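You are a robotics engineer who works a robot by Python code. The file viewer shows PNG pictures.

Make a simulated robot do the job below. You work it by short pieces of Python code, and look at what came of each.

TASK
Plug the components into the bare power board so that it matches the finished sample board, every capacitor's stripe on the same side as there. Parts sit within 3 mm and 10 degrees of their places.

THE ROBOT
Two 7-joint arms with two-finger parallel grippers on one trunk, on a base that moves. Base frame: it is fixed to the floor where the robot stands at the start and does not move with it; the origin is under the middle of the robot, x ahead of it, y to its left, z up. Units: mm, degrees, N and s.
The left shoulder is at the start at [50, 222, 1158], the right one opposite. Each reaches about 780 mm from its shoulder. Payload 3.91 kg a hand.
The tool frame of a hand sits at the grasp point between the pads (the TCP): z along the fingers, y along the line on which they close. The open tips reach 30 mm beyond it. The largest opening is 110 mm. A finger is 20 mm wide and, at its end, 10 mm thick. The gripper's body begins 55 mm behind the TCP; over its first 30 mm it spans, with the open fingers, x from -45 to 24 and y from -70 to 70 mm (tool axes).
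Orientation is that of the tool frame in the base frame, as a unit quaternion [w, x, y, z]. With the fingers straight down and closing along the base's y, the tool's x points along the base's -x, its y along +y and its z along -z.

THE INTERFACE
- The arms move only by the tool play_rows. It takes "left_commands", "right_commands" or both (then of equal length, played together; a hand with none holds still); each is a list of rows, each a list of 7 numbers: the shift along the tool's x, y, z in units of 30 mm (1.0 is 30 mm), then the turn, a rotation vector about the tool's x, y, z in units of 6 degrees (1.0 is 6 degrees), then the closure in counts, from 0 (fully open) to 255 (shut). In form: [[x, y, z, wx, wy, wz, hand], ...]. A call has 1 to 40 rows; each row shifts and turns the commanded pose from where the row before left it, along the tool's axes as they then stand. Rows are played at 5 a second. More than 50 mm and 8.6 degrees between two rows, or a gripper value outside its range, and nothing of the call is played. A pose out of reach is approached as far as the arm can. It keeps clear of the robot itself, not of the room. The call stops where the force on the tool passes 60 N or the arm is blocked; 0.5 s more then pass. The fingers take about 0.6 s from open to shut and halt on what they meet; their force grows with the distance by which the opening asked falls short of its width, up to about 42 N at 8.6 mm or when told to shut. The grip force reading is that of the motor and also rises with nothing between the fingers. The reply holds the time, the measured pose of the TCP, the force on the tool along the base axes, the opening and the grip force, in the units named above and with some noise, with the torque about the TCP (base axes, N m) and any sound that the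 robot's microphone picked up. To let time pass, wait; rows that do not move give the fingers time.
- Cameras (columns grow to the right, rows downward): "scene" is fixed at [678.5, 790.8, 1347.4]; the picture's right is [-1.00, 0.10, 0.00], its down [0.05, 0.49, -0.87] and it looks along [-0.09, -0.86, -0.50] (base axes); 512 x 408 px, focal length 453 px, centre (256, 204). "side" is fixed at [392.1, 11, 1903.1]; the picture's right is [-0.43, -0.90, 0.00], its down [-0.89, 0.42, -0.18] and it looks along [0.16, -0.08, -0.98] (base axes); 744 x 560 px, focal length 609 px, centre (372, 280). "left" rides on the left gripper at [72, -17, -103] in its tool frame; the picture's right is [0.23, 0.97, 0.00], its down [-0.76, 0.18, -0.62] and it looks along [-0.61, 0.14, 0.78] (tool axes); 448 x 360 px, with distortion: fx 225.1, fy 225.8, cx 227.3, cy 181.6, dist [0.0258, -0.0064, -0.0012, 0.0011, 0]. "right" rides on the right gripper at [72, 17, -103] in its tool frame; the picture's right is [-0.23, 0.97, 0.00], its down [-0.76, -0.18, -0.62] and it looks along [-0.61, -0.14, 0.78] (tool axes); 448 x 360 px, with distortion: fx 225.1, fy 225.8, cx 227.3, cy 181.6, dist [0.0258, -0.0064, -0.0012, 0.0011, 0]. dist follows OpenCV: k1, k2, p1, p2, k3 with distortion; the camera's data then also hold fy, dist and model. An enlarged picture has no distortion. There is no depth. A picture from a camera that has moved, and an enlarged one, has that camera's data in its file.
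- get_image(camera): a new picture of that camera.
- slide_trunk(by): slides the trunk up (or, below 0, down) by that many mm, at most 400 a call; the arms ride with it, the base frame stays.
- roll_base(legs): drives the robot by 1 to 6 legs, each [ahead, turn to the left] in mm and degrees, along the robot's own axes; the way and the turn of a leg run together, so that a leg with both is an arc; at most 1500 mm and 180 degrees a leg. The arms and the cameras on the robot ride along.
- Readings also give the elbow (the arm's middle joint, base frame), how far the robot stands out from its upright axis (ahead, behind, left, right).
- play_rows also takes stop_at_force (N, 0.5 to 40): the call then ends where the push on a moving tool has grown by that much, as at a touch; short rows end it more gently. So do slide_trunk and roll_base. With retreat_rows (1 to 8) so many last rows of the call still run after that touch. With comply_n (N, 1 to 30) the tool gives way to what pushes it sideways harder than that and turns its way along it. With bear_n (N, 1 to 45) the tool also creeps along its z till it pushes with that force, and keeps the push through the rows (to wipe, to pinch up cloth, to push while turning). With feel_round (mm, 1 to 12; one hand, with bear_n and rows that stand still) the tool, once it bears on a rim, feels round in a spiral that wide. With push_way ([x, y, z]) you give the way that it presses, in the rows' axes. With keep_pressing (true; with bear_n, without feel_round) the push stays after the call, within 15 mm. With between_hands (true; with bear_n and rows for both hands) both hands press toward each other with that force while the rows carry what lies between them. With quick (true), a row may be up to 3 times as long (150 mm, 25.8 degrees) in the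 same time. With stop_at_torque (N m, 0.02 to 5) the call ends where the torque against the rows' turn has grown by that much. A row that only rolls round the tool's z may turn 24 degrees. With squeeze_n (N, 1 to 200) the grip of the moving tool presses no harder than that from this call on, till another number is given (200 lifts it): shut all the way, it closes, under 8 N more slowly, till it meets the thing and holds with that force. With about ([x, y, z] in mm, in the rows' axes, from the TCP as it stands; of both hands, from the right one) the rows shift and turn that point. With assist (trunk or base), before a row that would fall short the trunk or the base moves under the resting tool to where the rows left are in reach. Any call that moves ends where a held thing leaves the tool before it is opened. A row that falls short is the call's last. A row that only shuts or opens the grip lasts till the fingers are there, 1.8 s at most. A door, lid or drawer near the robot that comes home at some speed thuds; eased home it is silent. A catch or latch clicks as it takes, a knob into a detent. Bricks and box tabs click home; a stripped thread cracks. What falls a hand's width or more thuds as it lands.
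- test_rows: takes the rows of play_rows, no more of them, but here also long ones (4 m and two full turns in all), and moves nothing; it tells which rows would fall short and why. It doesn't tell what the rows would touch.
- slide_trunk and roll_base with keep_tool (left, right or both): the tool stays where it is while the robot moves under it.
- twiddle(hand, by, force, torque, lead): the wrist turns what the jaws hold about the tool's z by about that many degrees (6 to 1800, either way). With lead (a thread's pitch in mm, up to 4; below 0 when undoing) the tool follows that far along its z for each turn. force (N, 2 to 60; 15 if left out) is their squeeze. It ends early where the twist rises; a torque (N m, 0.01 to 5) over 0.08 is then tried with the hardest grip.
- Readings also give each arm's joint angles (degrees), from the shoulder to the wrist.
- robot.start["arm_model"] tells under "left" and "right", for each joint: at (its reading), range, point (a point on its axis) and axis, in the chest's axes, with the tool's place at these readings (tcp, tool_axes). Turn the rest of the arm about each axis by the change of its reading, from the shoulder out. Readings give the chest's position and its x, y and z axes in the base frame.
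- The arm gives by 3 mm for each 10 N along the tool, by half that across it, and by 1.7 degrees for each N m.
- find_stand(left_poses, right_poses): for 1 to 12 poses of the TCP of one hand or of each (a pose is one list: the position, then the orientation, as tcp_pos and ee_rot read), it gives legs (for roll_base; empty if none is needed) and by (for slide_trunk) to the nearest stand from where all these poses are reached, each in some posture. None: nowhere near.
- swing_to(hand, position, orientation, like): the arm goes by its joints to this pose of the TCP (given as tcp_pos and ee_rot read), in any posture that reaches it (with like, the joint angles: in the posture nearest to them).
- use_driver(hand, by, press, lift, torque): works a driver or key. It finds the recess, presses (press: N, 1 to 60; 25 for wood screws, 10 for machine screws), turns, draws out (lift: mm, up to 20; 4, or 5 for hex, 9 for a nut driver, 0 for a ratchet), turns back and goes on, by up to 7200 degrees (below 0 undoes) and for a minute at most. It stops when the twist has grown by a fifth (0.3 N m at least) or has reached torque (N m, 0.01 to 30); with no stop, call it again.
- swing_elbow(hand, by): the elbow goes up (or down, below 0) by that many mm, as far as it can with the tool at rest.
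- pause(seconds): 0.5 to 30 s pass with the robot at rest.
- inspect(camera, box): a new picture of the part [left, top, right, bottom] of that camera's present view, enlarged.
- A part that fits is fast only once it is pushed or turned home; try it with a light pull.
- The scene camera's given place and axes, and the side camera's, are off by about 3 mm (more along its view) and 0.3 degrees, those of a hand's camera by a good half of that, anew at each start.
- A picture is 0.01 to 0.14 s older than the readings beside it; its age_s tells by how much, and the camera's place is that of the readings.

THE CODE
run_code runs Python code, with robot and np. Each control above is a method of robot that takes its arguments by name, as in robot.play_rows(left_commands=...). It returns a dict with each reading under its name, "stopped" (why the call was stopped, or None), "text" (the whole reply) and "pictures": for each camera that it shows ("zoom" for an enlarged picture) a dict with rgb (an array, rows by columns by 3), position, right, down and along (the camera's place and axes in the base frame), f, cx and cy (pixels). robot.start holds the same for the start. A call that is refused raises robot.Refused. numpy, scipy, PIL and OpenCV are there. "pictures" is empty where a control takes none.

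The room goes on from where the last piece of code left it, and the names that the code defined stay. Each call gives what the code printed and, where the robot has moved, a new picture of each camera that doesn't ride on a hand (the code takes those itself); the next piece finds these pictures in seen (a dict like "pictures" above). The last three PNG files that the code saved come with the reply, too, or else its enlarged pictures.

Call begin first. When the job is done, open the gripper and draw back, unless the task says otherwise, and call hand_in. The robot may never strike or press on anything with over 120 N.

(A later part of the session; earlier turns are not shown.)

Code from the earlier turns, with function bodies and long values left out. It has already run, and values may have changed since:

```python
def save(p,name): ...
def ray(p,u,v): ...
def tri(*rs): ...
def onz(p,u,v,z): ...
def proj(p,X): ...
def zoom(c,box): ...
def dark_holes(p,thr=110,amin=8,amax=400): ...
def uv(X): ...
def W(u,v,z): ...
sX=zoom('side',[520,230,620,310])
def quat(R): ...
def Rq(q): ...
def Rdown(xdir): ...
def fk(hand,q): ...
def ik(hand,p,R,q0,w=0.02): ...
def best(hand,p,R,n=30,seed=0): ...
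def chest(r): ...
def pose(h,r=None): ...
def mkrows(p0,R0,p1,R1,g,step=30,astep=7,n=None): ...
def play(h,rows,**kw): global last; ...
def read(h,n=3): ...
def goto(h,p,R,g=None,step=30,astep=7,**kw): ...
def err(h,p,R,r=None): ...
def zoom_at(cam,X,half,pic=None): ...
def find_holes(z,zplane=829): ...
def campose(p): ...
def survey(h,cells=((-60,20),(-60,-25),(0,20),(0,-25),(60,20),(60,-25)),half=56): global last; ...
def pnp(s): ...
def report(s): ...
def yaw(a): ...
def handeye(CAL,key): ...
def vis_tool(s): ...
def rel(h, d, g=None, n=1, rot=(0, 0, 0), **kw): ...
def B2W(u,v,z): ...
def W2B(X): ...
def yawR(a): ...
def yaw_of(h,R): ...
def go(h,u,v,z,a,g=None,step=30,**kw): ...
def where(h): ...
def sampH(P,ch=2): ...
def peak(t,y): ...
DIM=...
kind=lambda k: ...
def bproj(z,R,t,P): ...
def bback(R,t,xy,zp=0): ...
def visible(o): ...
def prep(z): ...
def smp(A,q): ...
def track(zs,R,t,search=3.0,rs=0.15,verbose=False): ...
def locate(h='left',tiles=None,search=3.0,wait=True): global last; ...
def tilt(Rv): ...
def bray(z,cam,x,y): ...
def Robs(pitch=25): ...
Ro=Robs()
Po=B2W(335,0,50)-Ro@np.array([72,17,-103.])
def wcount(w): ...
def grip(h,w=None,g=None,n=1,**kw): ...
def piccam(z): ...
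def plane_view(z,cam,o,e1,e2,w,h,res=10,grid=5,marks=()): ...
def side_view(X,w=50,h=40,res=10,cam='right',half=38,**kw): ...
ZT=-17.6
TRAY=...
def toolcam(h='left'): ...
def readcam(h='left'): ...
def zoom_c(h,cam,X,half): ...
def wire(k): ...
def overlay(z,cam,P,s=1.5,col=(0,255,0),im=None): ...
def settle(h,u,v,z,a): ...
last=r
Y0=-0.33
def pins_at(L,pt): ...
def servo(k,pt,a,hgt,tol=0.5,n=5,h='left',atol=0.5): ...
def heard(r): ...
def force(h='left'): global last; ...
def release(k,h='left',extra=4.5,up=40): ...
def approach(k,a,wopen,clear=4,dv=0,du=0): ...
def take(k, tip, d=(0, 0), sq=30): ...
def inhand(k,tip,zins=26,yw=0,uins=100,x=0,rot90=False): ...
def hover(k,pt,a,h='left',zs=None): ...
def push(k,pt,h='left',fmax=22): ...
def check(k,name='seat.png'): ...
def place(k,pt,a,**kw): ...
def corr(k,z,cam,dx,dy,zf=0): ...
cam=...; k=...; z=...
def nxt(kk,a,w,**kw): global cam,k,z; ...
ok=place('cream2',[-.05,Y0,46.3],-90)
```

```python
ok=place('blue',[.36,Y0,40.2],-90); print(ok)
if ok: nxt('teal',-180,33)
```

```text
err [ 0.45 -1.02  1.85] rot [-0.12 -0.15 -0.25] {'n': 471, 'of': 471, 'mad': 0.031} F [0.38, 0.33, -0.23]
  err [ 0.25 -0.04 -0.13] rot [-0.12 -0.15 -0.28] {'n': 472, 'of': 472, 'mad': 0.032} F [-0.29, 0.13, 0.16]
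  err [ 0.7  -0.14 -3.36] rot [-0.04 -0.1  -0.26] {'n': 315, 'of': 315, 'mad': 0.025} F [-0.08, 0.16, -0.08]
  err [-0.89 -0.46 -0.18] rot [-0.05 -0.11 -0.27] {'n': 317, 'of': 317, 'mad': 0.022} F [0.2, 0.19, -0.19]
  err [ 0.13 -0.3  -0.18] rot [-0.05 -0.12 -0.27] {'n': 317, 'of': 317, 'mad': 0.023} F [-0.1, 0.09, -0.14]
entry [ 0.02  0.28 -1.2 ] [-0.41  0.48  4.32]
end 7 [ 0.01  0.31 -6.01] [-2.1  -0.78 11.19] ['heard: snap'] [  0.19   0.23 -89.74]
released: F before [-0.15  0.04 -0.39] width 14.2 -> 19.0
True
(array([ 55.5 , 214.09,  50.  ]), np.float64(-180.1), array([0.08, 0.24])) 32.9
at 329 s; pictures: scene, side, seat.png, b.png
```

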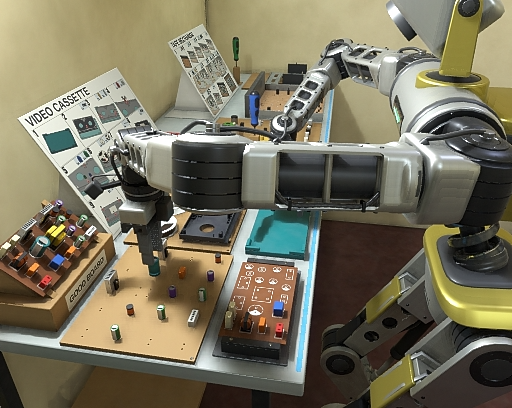

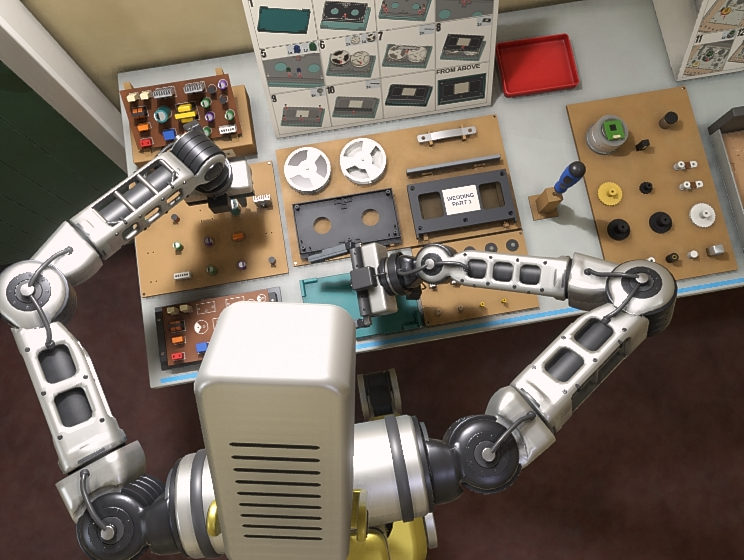

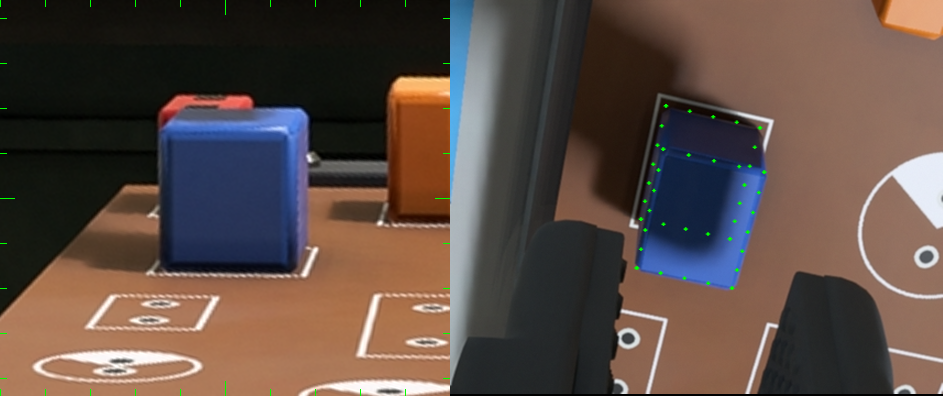

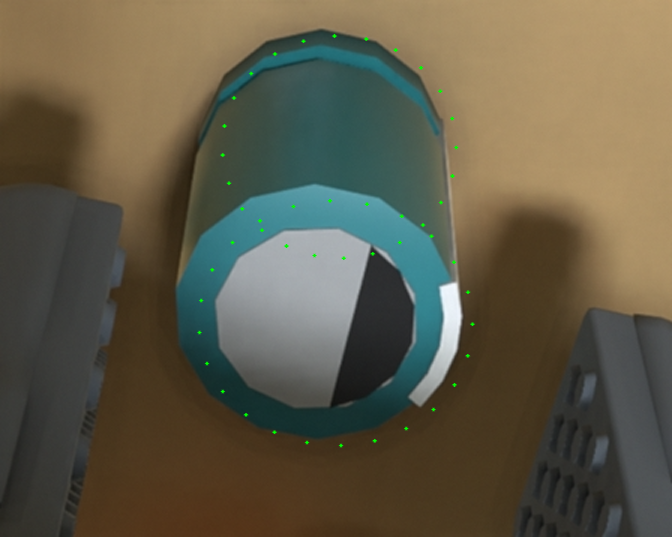

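```python
if take(k,14,d=corr(k,z,cam,-16,-9)): inhand(k,14,zins=38)
```

```text
corr [-1.6   1.36]
gripped 20.1 28.3 [ 0.02 -0.19  0.17] [ 53.05 216.09  25.6 ]
lift [-0.2, -0.3, -0.3] []
width 20.1
at 341 s; pictures: scene, side, hand.png
```

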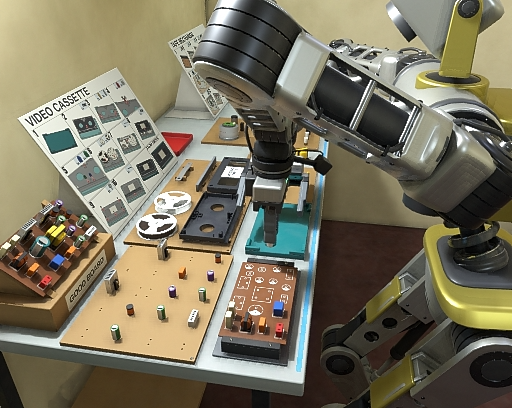

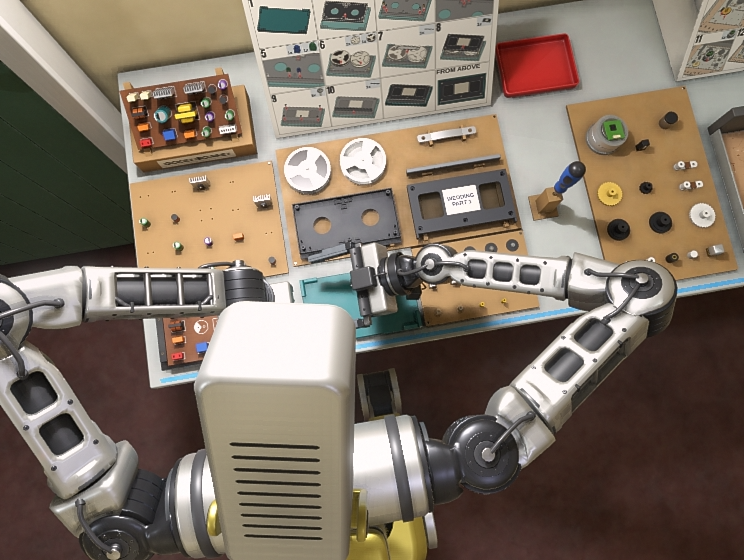

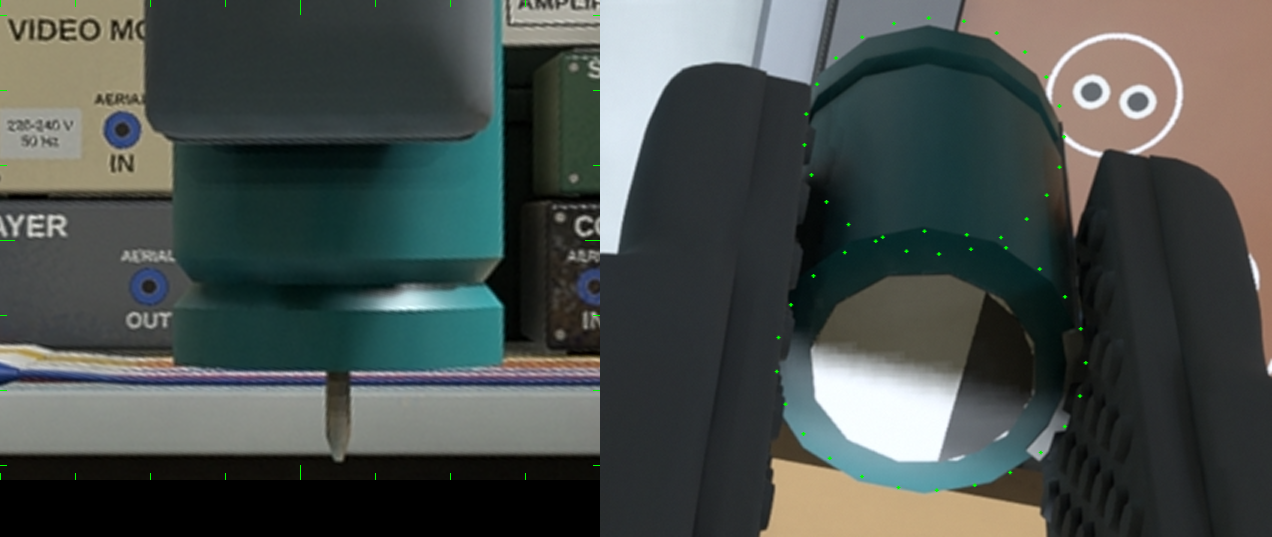

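```python
ok=place('teal',[-1.27,Y0,50.8],0); print(ok,last['left_joint angles'])
if ok: nxt('HSA',-90,26,dv=2)
```

```text
err [ 0.63  1.39 -0.21] rot [ 0.08 -0.07 -0.26] {'n': 817, 'of': 817, 'mad': 0.024} F [0.05, -0.16, -0.12]
  err [ 0.8   0.41 -0.13] rot [ 0.07 -0.05 -0.26] {'n': 821, 'of': 821, 'mad': 0.025} F [0.23, 0.43, -0.39]
  err [ 0.7  -0.11 -3.73] rot [ 0.01 -0.09 -0.27] {'n': 636, 'of': 636, 'mad': 0.019} F [0.01, 0.04, -0.14]
  err [-0.37 -0.06  0.62] rot [ 0.05 -0.09 -0.27] {'n': 642, 'of': 642, 'mad': 0.02} F [0.12, -0.01, -0.26]
entry [ 0.29  0.09 -1.62] [-0.25 -2.75  4.41]
end 7 [ 0.13  0.11 -6.54] [-2.9  -1.31 13.47] ['heard: snap'] [0.07 0.21 0.24]
released: F before [-2.21 -2.5   0.1 ] width 20.1 -> 24.1
True [117.0, 49.5, -122.0, 133.9, 95.3, -70.8, 78.5]
(array([ -0.86, 270.96,  48.6 ]), np.float64(-89.69), array([-0.02,  0.16])) 26.1
at 366 s; pictures: scene, side, seat.png, b.png
```

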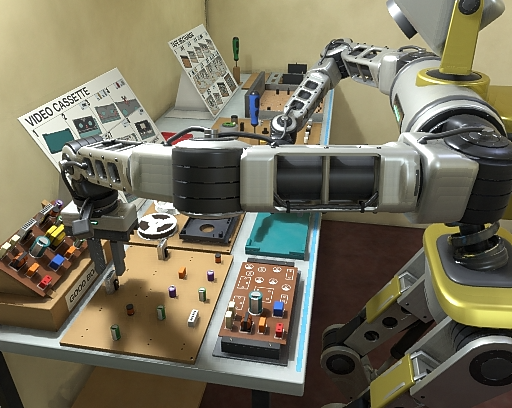

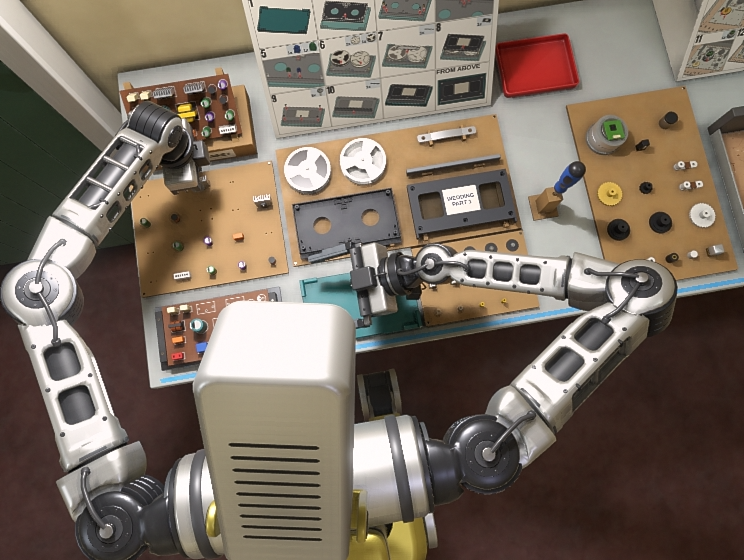

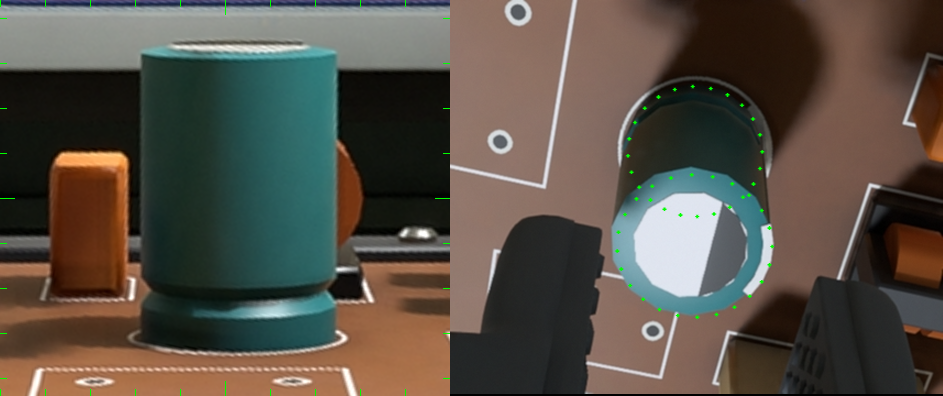

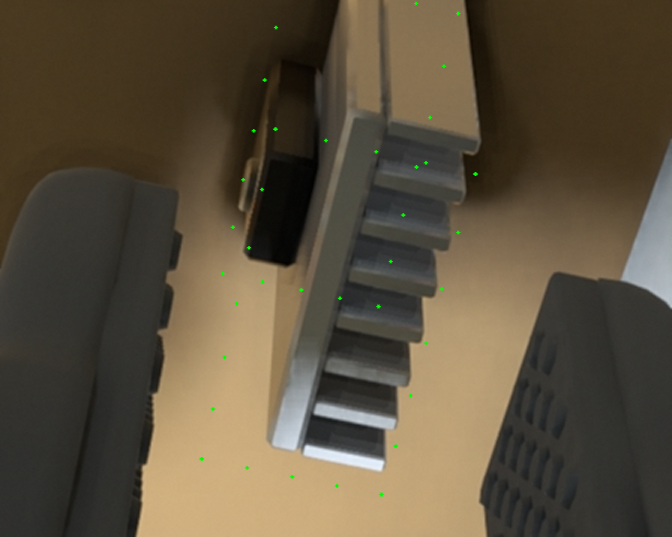

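```python
zz=zoom_c('left',cam,[0,270,ZT+15],60); P=np.array([[x,270+y,ZT+h_] for x in(-5,5) for y in(-7,) for h_ in (0,5,10,15,20,25,30)])
q=bproj(z,*cam,np.array([0,277.5,ZT+32]))+np.array([4,-24])/1.5; off=bback(*cam,((q-[z['cx'],z['cy']])/z['f'])[None],ZT+32)[0]-[0,277.5,ZT+32]; print(off)
save(overlay(zz,cam,P+off),'a.png')
zs_=zoom_at('scene',B2W(110,215,0),22); save(zs_,'b.png')
zr=zoom_at('right',B2W(110,215,0),38); save(zr['rgb'][::-1,::-1],'c.png')
```

```text
[-2.11 -0.23  0.  ]
at 366 s; pictures: a.png, b.png, c.png
```

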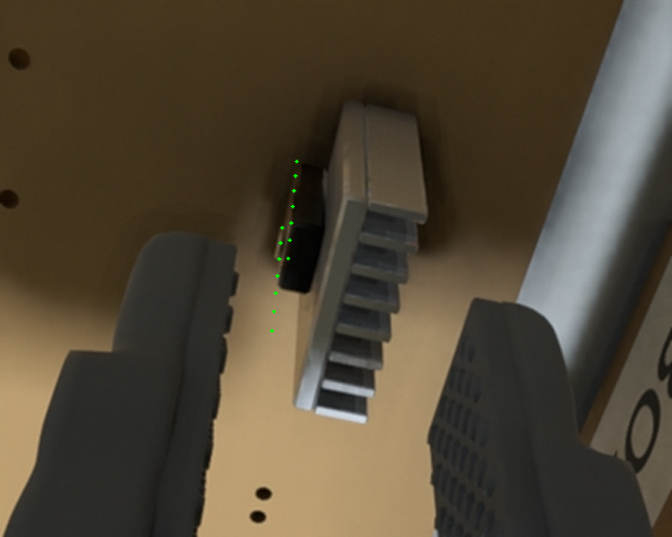

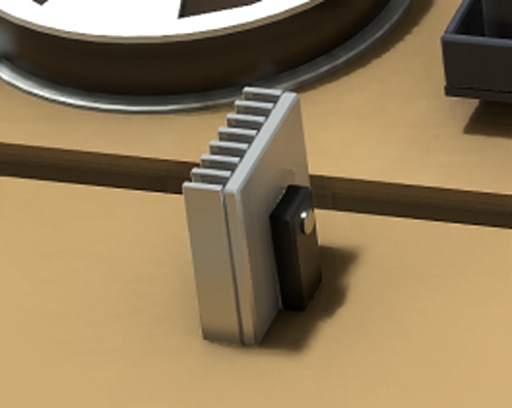

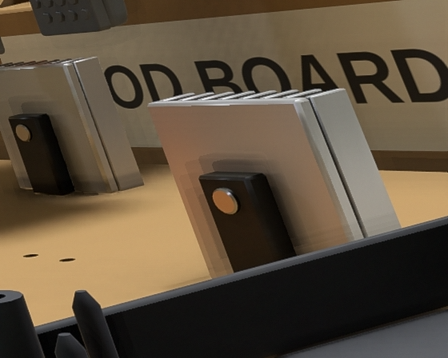

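```python
d=corr(k,z,cam,4,-22,zf=32)+[0,2.6]
def inhand2(k,tip,zins=38,uins=100):
    go('left',uins,0,zins+30+tip+6,-90); force(); p=where('left')[0]
    im,zr=side_view(p+[0,0,-30-tip/2],w=44,h=max(30,tip+22),res=15,half=42); save(im,'hand2.png')
if take(k,22.5,d=d,sq=36):
    inhand(k,22.5,zins=38); inhand2(k,22.5)
```

```text
corr [-0.97 -0.74]
gripped 8.7 29.6 [0.34 0.12 0.17] [ -0.57 272.5   37.7 ]
lift [-1.1, 0.3, -0.2] []
width 8.7
at 379 s; pictures: scene, side, hand.png, hand2.png
```

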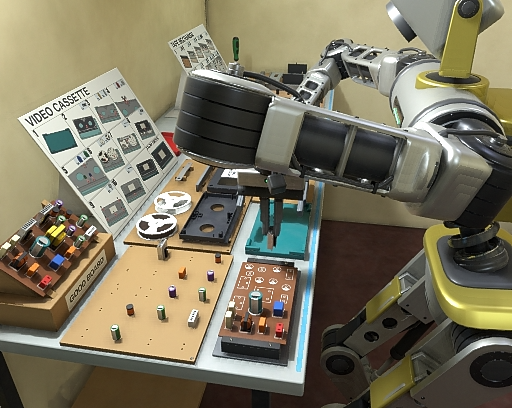

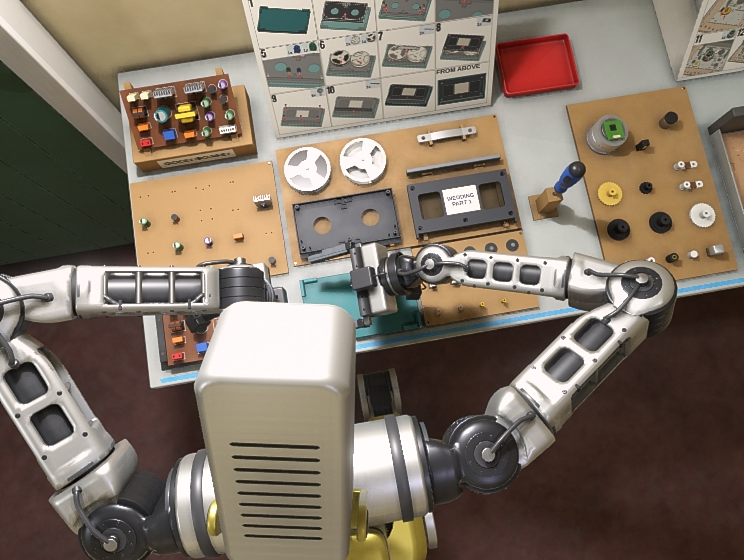

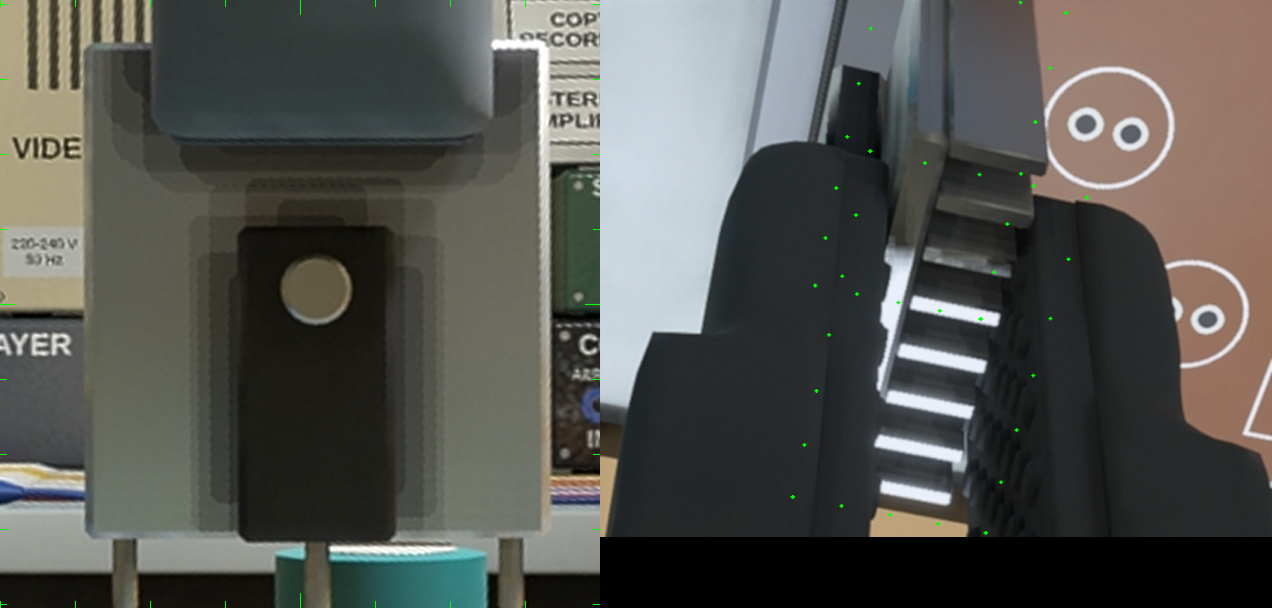

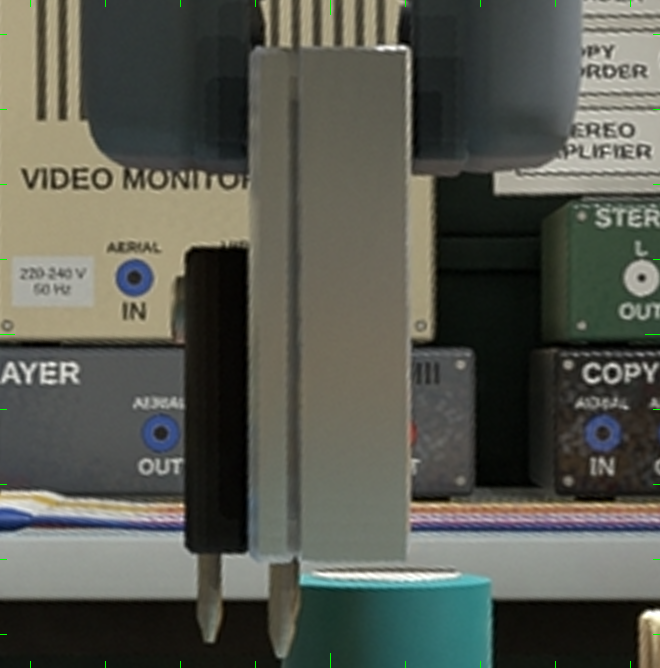

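```python
ok=place('HS1',[.26,Y0-2.85,62.0],-90,up=45); print(ok,last['left_joint angles'])
if ok: nxt('orangeB',-90,20)
```

```text
err [-0.37  0.08 -0.77] rot [-0.01  0.1   0.04] {'n': 655, 'of': 655, 'mad': 0.024} F [-0.14, -0.22, -0.41]
  err [-0.88  0.32 -3.99] rot [0.04 0.06 0.05] {'n': 501, 'of': 501, 'mad': 0.022} F [-0.34, 0.04, -0.22]
  err [ 0.32 -0.62  0.37] rot [0.03 0.07 0.03] {'n': 475, 'of': 475, 'mad': 0.021} F [0.0, -0.02, -0.18]
  err [0.11 0.39 0.5 ] rot [0.08 0.07 0.05] {'n': 498, 'of': 498, 'mad': 0.021} F [-0.14, -0.07, -0.31]
entry [-0.13  0.27 -1.54] [-0.84  2.39  3.88]
end 8 [-0.1   0.26 -6.86] [-1.36  0.92 12.28] ['heard: snap'] [  0.     0.07 -89.78]
released: F before [-0.29  2.78  0.07] width 8.7 -> 12.8
True [112.0, 47.2, -113.9, 125.9, 97.8, -75.5, -15.6]
(array([ 54.45, 162.19,  32.8 ]), np.float64(-90.52), array([0.46, 0.23])) 19.8
at 404 s; pictures: scene, side, seat.png, b.png
```

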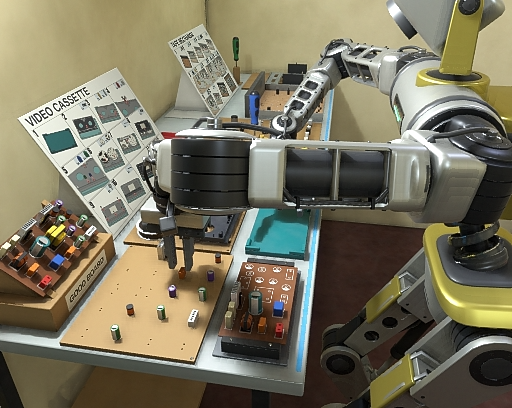

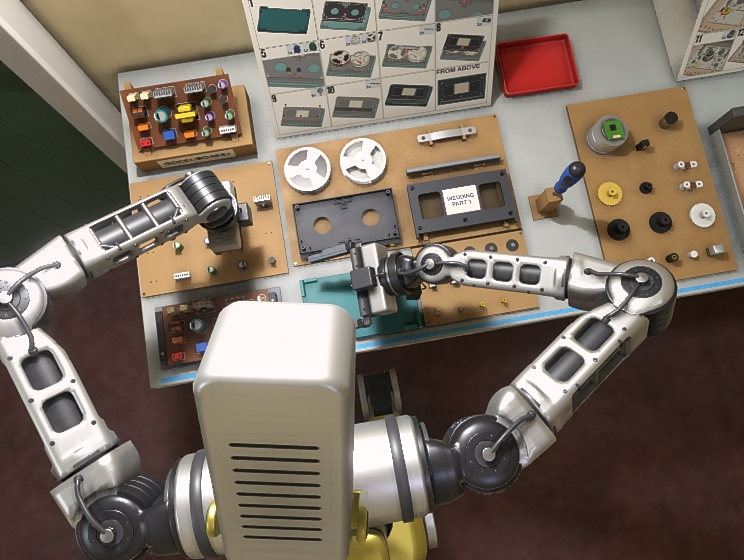

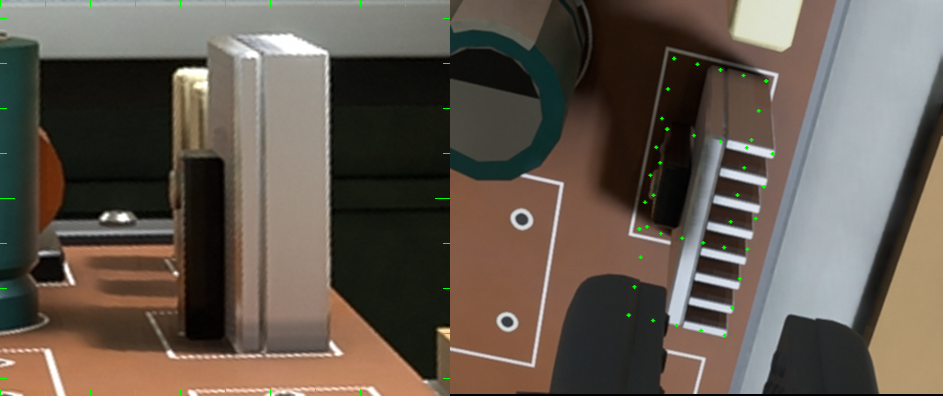

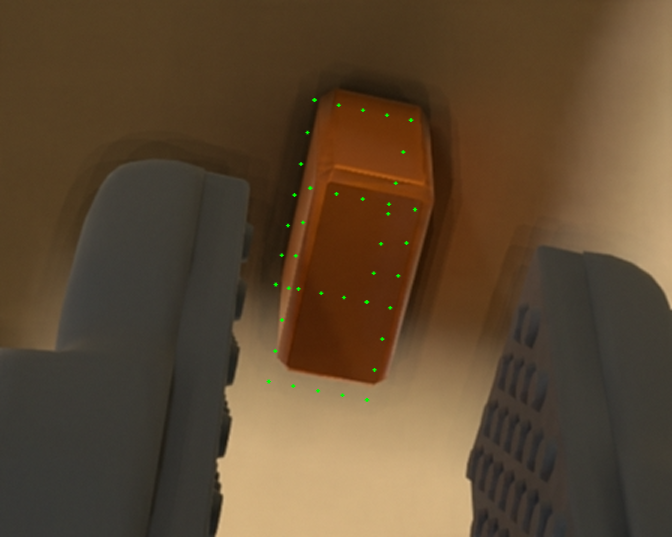

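```python
if take(k,4,d=corr(k,z,cam,16,-11)): inhand(k,4,zins=42)
```

```text
corr [-0.57 -1.05]
gripped 7.9 30.0 [0.06 0.05 0.04] [ 54.17 161.38  18.1 ]
lift [-0.3, -0.7, -0.2] []
width 7.9
at 413 s; pictures: scene, side, hand.png
```

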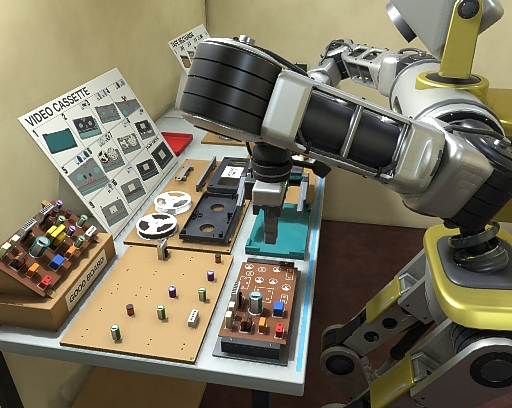

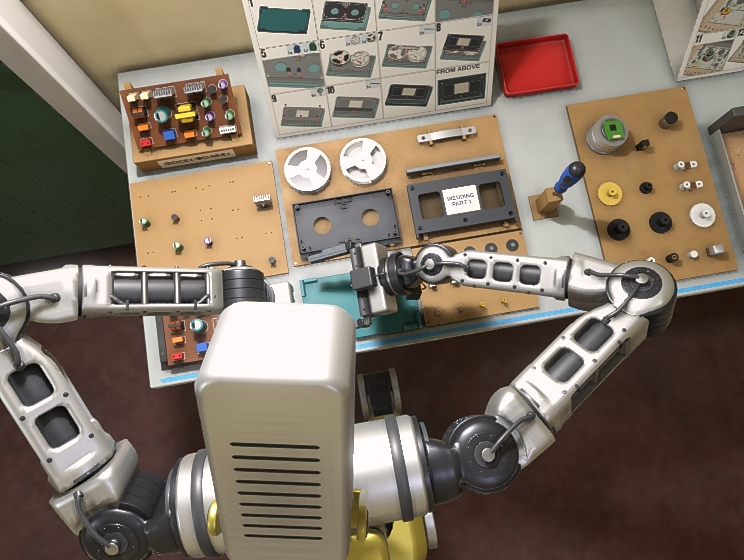

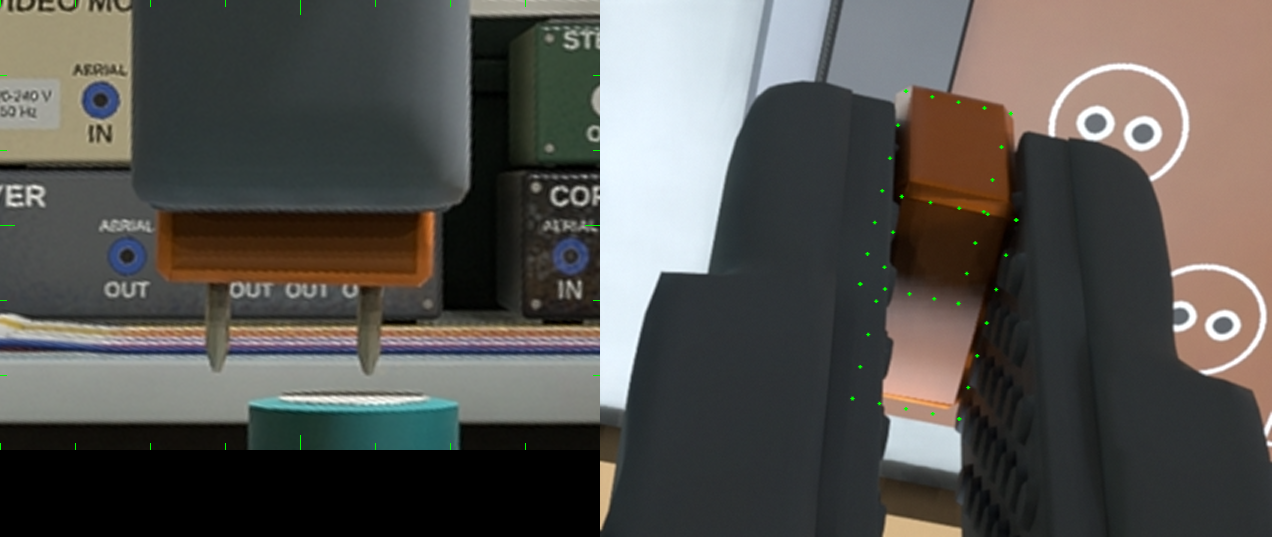

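```python
ok=place('orange2',[.54,Y0,40.9],-90); print(ok)
if ok:
    rel('left',(0,0,50)); go('left',-150,130,170,-20,g=0); print(last['left_joint angles'],last['right_joint angles'])
    print(W2B([428.22,-402.25,840.69]))
    print([ (W2B(onz(sX,*q,838))) for q in [(352,235),(452,325),(430,351),(331,257)]])
```

```text
err [ 0.68 -0.45  0.38] rot [-0.06 -0.04  0.07] {'n': 512, 'of': 512, 'mad': 0.026} F [0.16, 0.1, 0.03]
  err [ 0.67 -0.07 -2.55] rot [-0.05 -0.03  0.07] {'n': 322, 'of': 322, 'mad': 0.023} F [0.15, -0.48, -0.71]
  err [-0.35 -0.19 -0.05] rot [-0.05 -0.06  0.08] {'n': 310, 'of': 311, 'mad': 0.021} F [0.4, -0.01, -0.08]
entry [ 0.27  0.34 -1.21] [-0.42 -0.36  4.78]
end 7 [-0.01  0.35 -6.14] [-2.05 -0.48 11.61] ['heard: snap'] [  0.17   0.12 -90.08]
released: F before [-0.58 -0.58  2.59] width 7.9 -> 12.7
True
[126.0, 56.1, -123.2, 101.1, 108.7, -84.3, 17.9] [87.3, 61.8, -115.8, 126.5, -33.6, 19.5, 96.5]
[632.04 -10.1   14.99]
[array([626.35,   8.01,  12.3 ]), array([646.19, -19.05,  12.3 ]), array([639.15, -24.68,  12.3 ]), array([619.79,   3.3 ,  12.3 ])]
at 437 s; pictures: scene, side, seat.png
```

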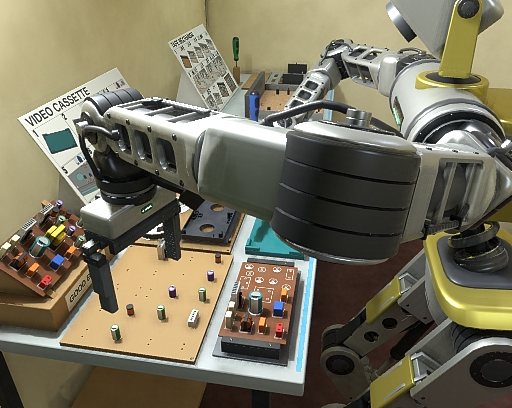

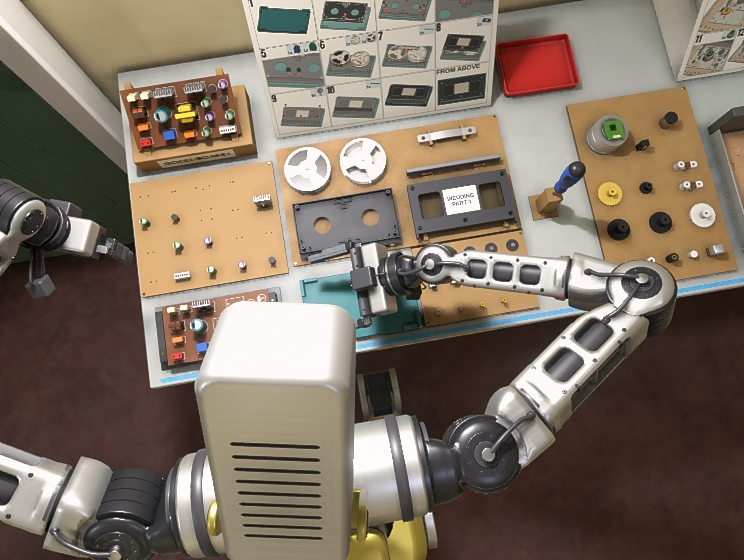

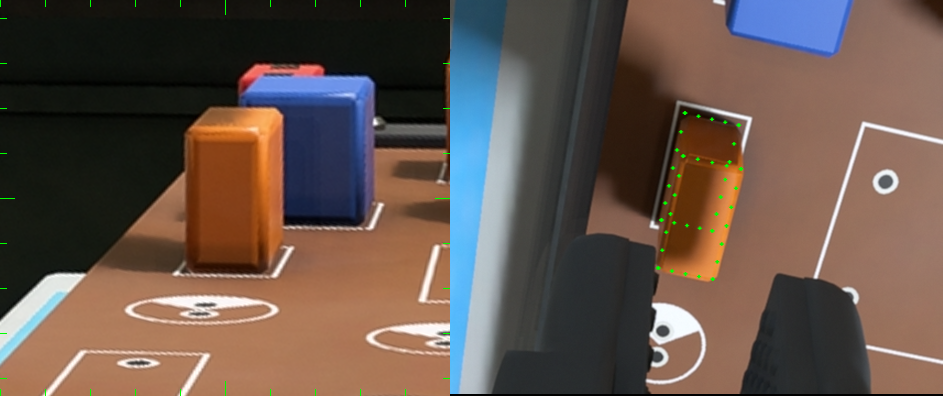

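```python
S0=robot.start['pictures']['side'];C0p=robot.start['pictures']['scene']
print('driver top',W2B(tri(ray(S0,577,168),ray(C0p,254,93))[0]),'base',W2B(tri(ray(S0,548,198),ray(C0p,255,137))[0]))
last=robot.pause(seconds=.5)
p0,R0=pose('right'); pm=B2W(300,0,200)
rows=mkrows(p0,R0,p0+[0,0,80],R0,0)+mkrows(p0+[0,0,80],R0,pm,yawR(-240),0,astep=8)+mkrows(pm,yawR(-240),B2W(632,-20,200),yawR(-144.5),0,astep=8)
x=robot.test_rows(right_commands=rows+mkrows(B2W(632,-20,200),yawR(-144.5),B2W(632,-9,20),yawR(-144.5),0)); print(len(rows),x['text'])
if 'every row' in x['text']:
    play('right',rows); go('right',632,-9,80,-144.5,g=wcount(50)); print(where('right'),last['right_joint angles'])
    z=zoom_at('right',B2W(632,-9,5),50); c=piccam(z)
    save(z,'a.png'); save(plane_view(z,c,[632,-9,13],[1,0,0],[0,1,0],60,60,8),'b.png')
```

```text
driver top [617.93 127.47 173.46] base [605.66 121.7   51.03]
24 every row is in reach
(array([632.23, -10.59,  78.8 ]), np.float64(-144.31), array([-0.11, -0.31])) [113.8, 103.5, -112.9, 112.8, -95.2, 92.6, -25.0]
at 444 s; pictures: scene, side, a.png, b.png
```

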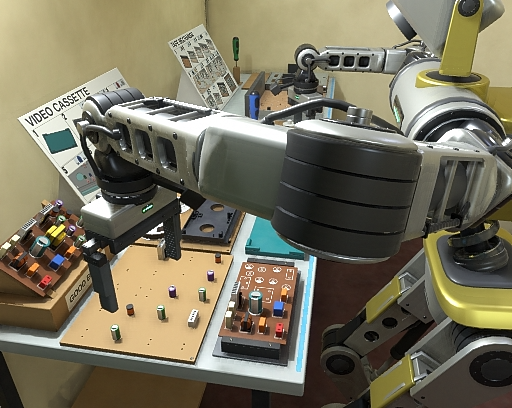

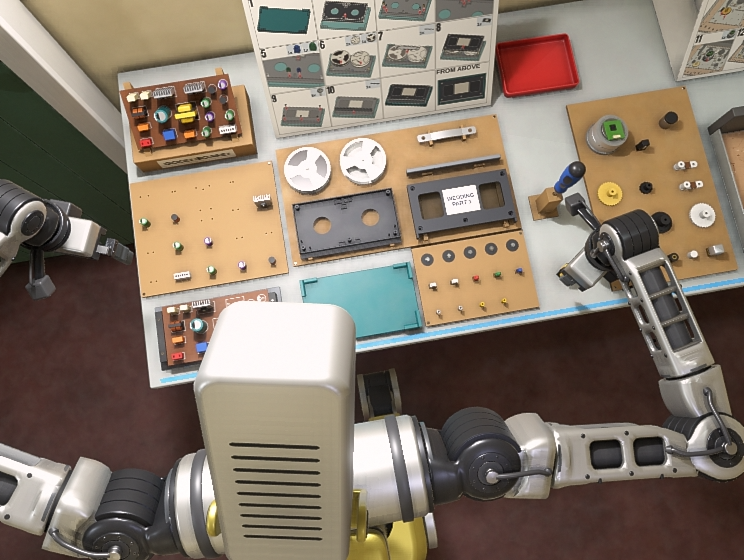

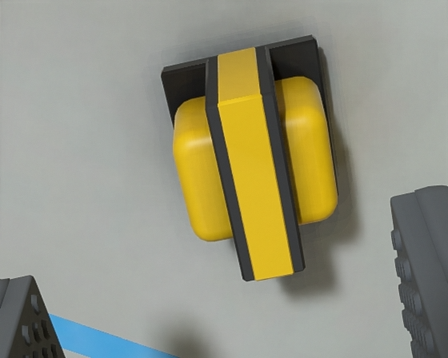

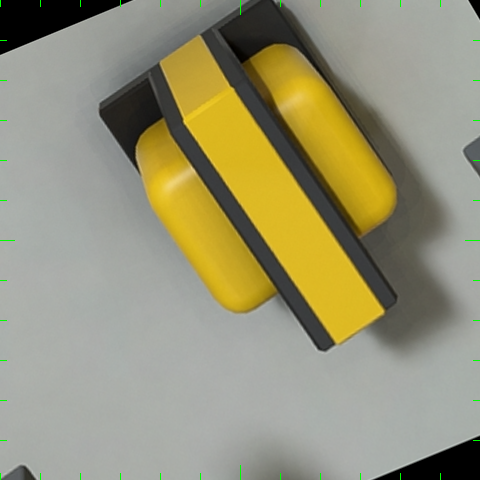

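```python
settle('right',637,-6.8,52,-145.5); print(where('right'))
z=zoom_at('right',B2W(637,-7,5),55); save(z,'a.png')
r=rel('right',(0,0,-33),n=8,stop_at_force=4); print(where('right'),r['right_wrist_force'])
z=zoom_at('right',B2W(637,-7,5),60); save(z,'b.png')
```

```text
(array([635.64,  -8.68,  52.6 ]), np.float64(-145.59), array([-0.2 ,  0.16]))
(array([638.  ,  -7.48,  21.8 ]), np.float64(-145.59), array([-0.2 ,  0.16])) [-0.7, 0.1, 0.4]
at 447 s; pictures: scene, side, a.png, b.png
```

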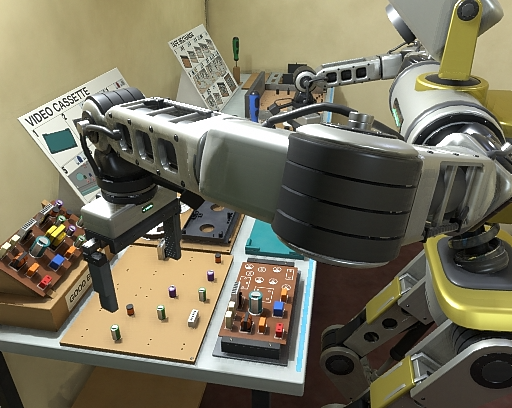

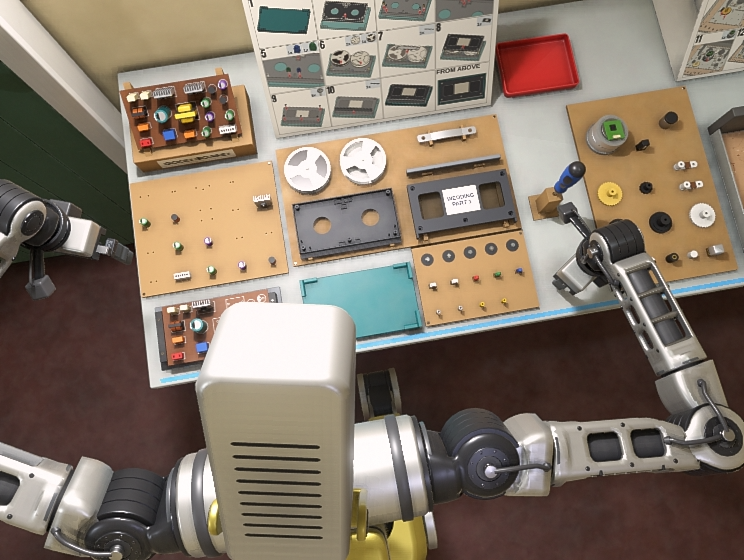

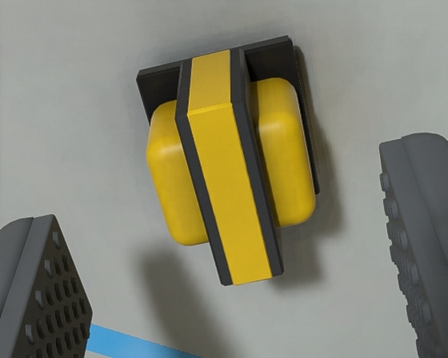

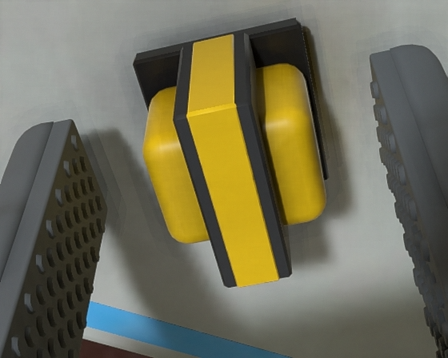

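```python
rel('right',(0,0,-2),stop_at_force=4); grip('right',g=255,squeeze_n=25); F=force('right'); print(last['right_width'],last['right_grip_force'],F,where('right'))
zg=where('right')[0][2]
rel('right',(0,0,20),n=4); print(force('right'),last['right_width']); rel('right',(0,-20,110),n=5)
p0,R0=pose('right'); a=B2W(300,0,160); b=B2W(90,160,110)
rows=mkrows(p0,R0,a,yawR(-110),255,step=25)+mkrows(a,yawR(-110),b,yawR(-90),255,step=25)
x=robot.test_rows(right_commands=rows+mkrows(b,yawR(-90),B2W(90,160,25),yawR(-90),255)); print(x['text'])
if 'every row' in x['text']:
    play('right',rows); print(where('right'),last['right_width'],last['right_joint angles'])
    save(zoom_at('right',B2W(*(where('right')[0]-[0,0,25])),70),'a.png')
```

```text
26.9 23.9 [-0.25 -0.28  0.11] (array([637.08,  -8.99,  16.9 ]), np.float64(-145.59), array([ 0.2 , -0.16]))
[ 0.29 -0.07 -0.63] 26.9
every row is in reach
(array([ 89.92, 159.67, 110.3 ]), np.float64(-90.11), array([ 0.11, -0.23])) 26.9 [99.1, 0.3, -100.4, 70.9, -78.1, 83.5, -20.4]
at 458 s; pictures: scene, side, a.png
```

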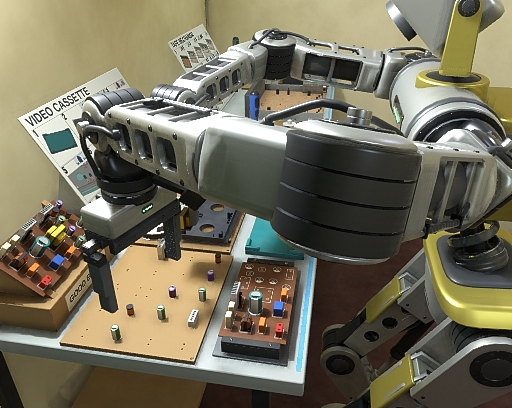

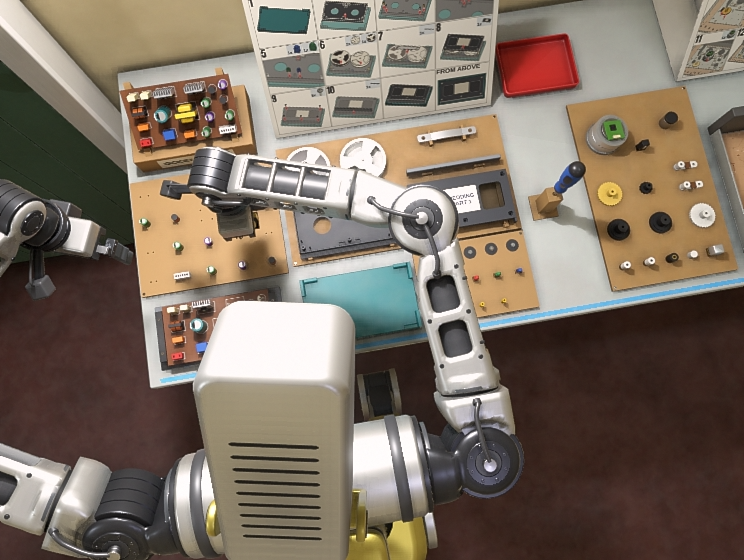

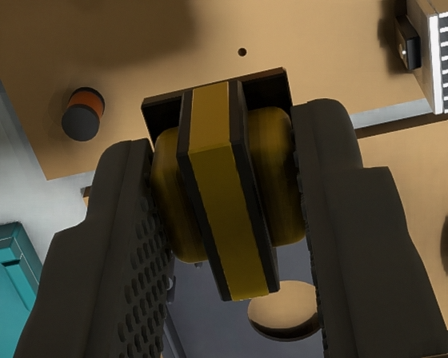

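```python
go('right',83,160,40,-90); r=rel('right',(0,0,-20),n=16,stop_at_force=2.5); print(where('right'),force('right'))
if r['stopped']:
    grip('right',38,n=2); rel('right',(0,0,30),n=6,stop_at_force=4); rel('right',(0,0,110),n=4)
    p0,R0=pose('right'); pm=B2W(280,20,220)
    rows=mkrows(p0,R0,pm,yawR(-170),0,astep=8)+mkrows(pm,yawR(-170),pm,yawR(-240),0,astep=8)+mkrows(pm,yawR(-240),Po+[0,0,80],Ro,0,astep=8)
    x=robot.test_rows(right_commands=rows); print(x['text'])
    if 'every row' in x['text']:
        play('right',rows); goto('right',Po,Ro,step=15,stop_at_force=8); print(last['right_joint angles'],W2B(last['right_tcp_pos']))
        TRAY['xf']=(83,160); DIM['xf']=(33,29,33)
        k='xf'; z,cam=approach(k,-90,42,clear=10); z=zoom_c('left',cam,[83,160,ZT+25],50); save(overlay(z,cam,wire(k)+[*TRAY[k],ZT+6]),'b.png')
```

```text
STOP: stopped in row 15 (right hand): the force on the tool changed by as much as was asked; the commanded pose now lies on the row's line, as far along as the tool got
(array([ 81.19, 161.12,  26.3 ]), np.float64(-89.94), array([-0.14,  0.39])) [0.08 0.19 0.12]
every row is in reach
[78.8, 63.6, -106.8, 126.4, -43.0, 21.7, 103.7] [211.06  16.51  74.8 ]
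(array([ 82.99, 159.55,  54.8 ]), np.float64(-90.36), array([-0.11,  0.23])) 41.8
at 479 s; pictures: scene, side, b.png
```

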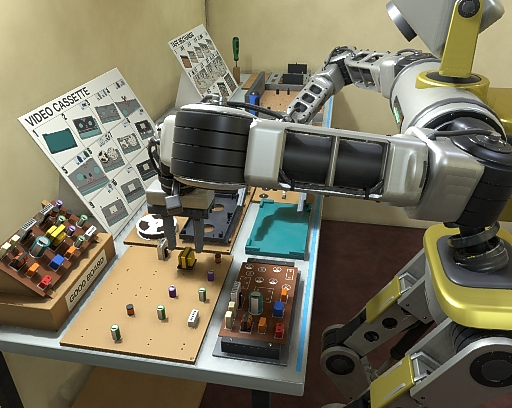

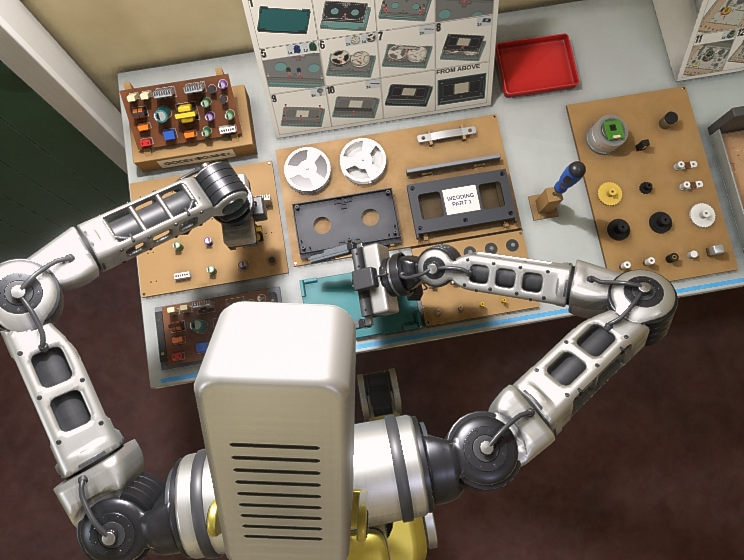

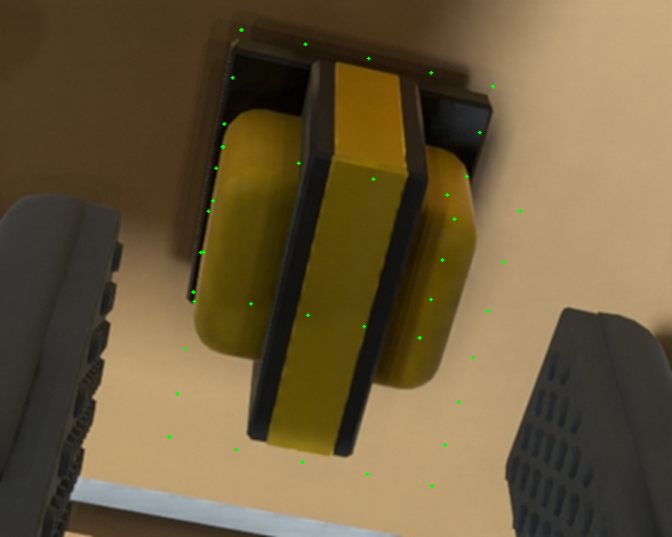

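```python
DIM['xf']=(33,29,31)
if take(k,13,d=corr(k,z,cam,-4,9,zf=6),sq=36):
    inhand(k,7,zins=42); inhand2(k,7,zins=42)
```

```text
corr [1.37 0.63]
gripped 27.0 32.8 [-0.15  0.04 -0.13] [ 83.55 160.86  25.9 ]
lift [-0.1, 0.3, -0.1] []
width 27.0
at 492 s; pictures: scene, side, hand.png, hand2.png
```

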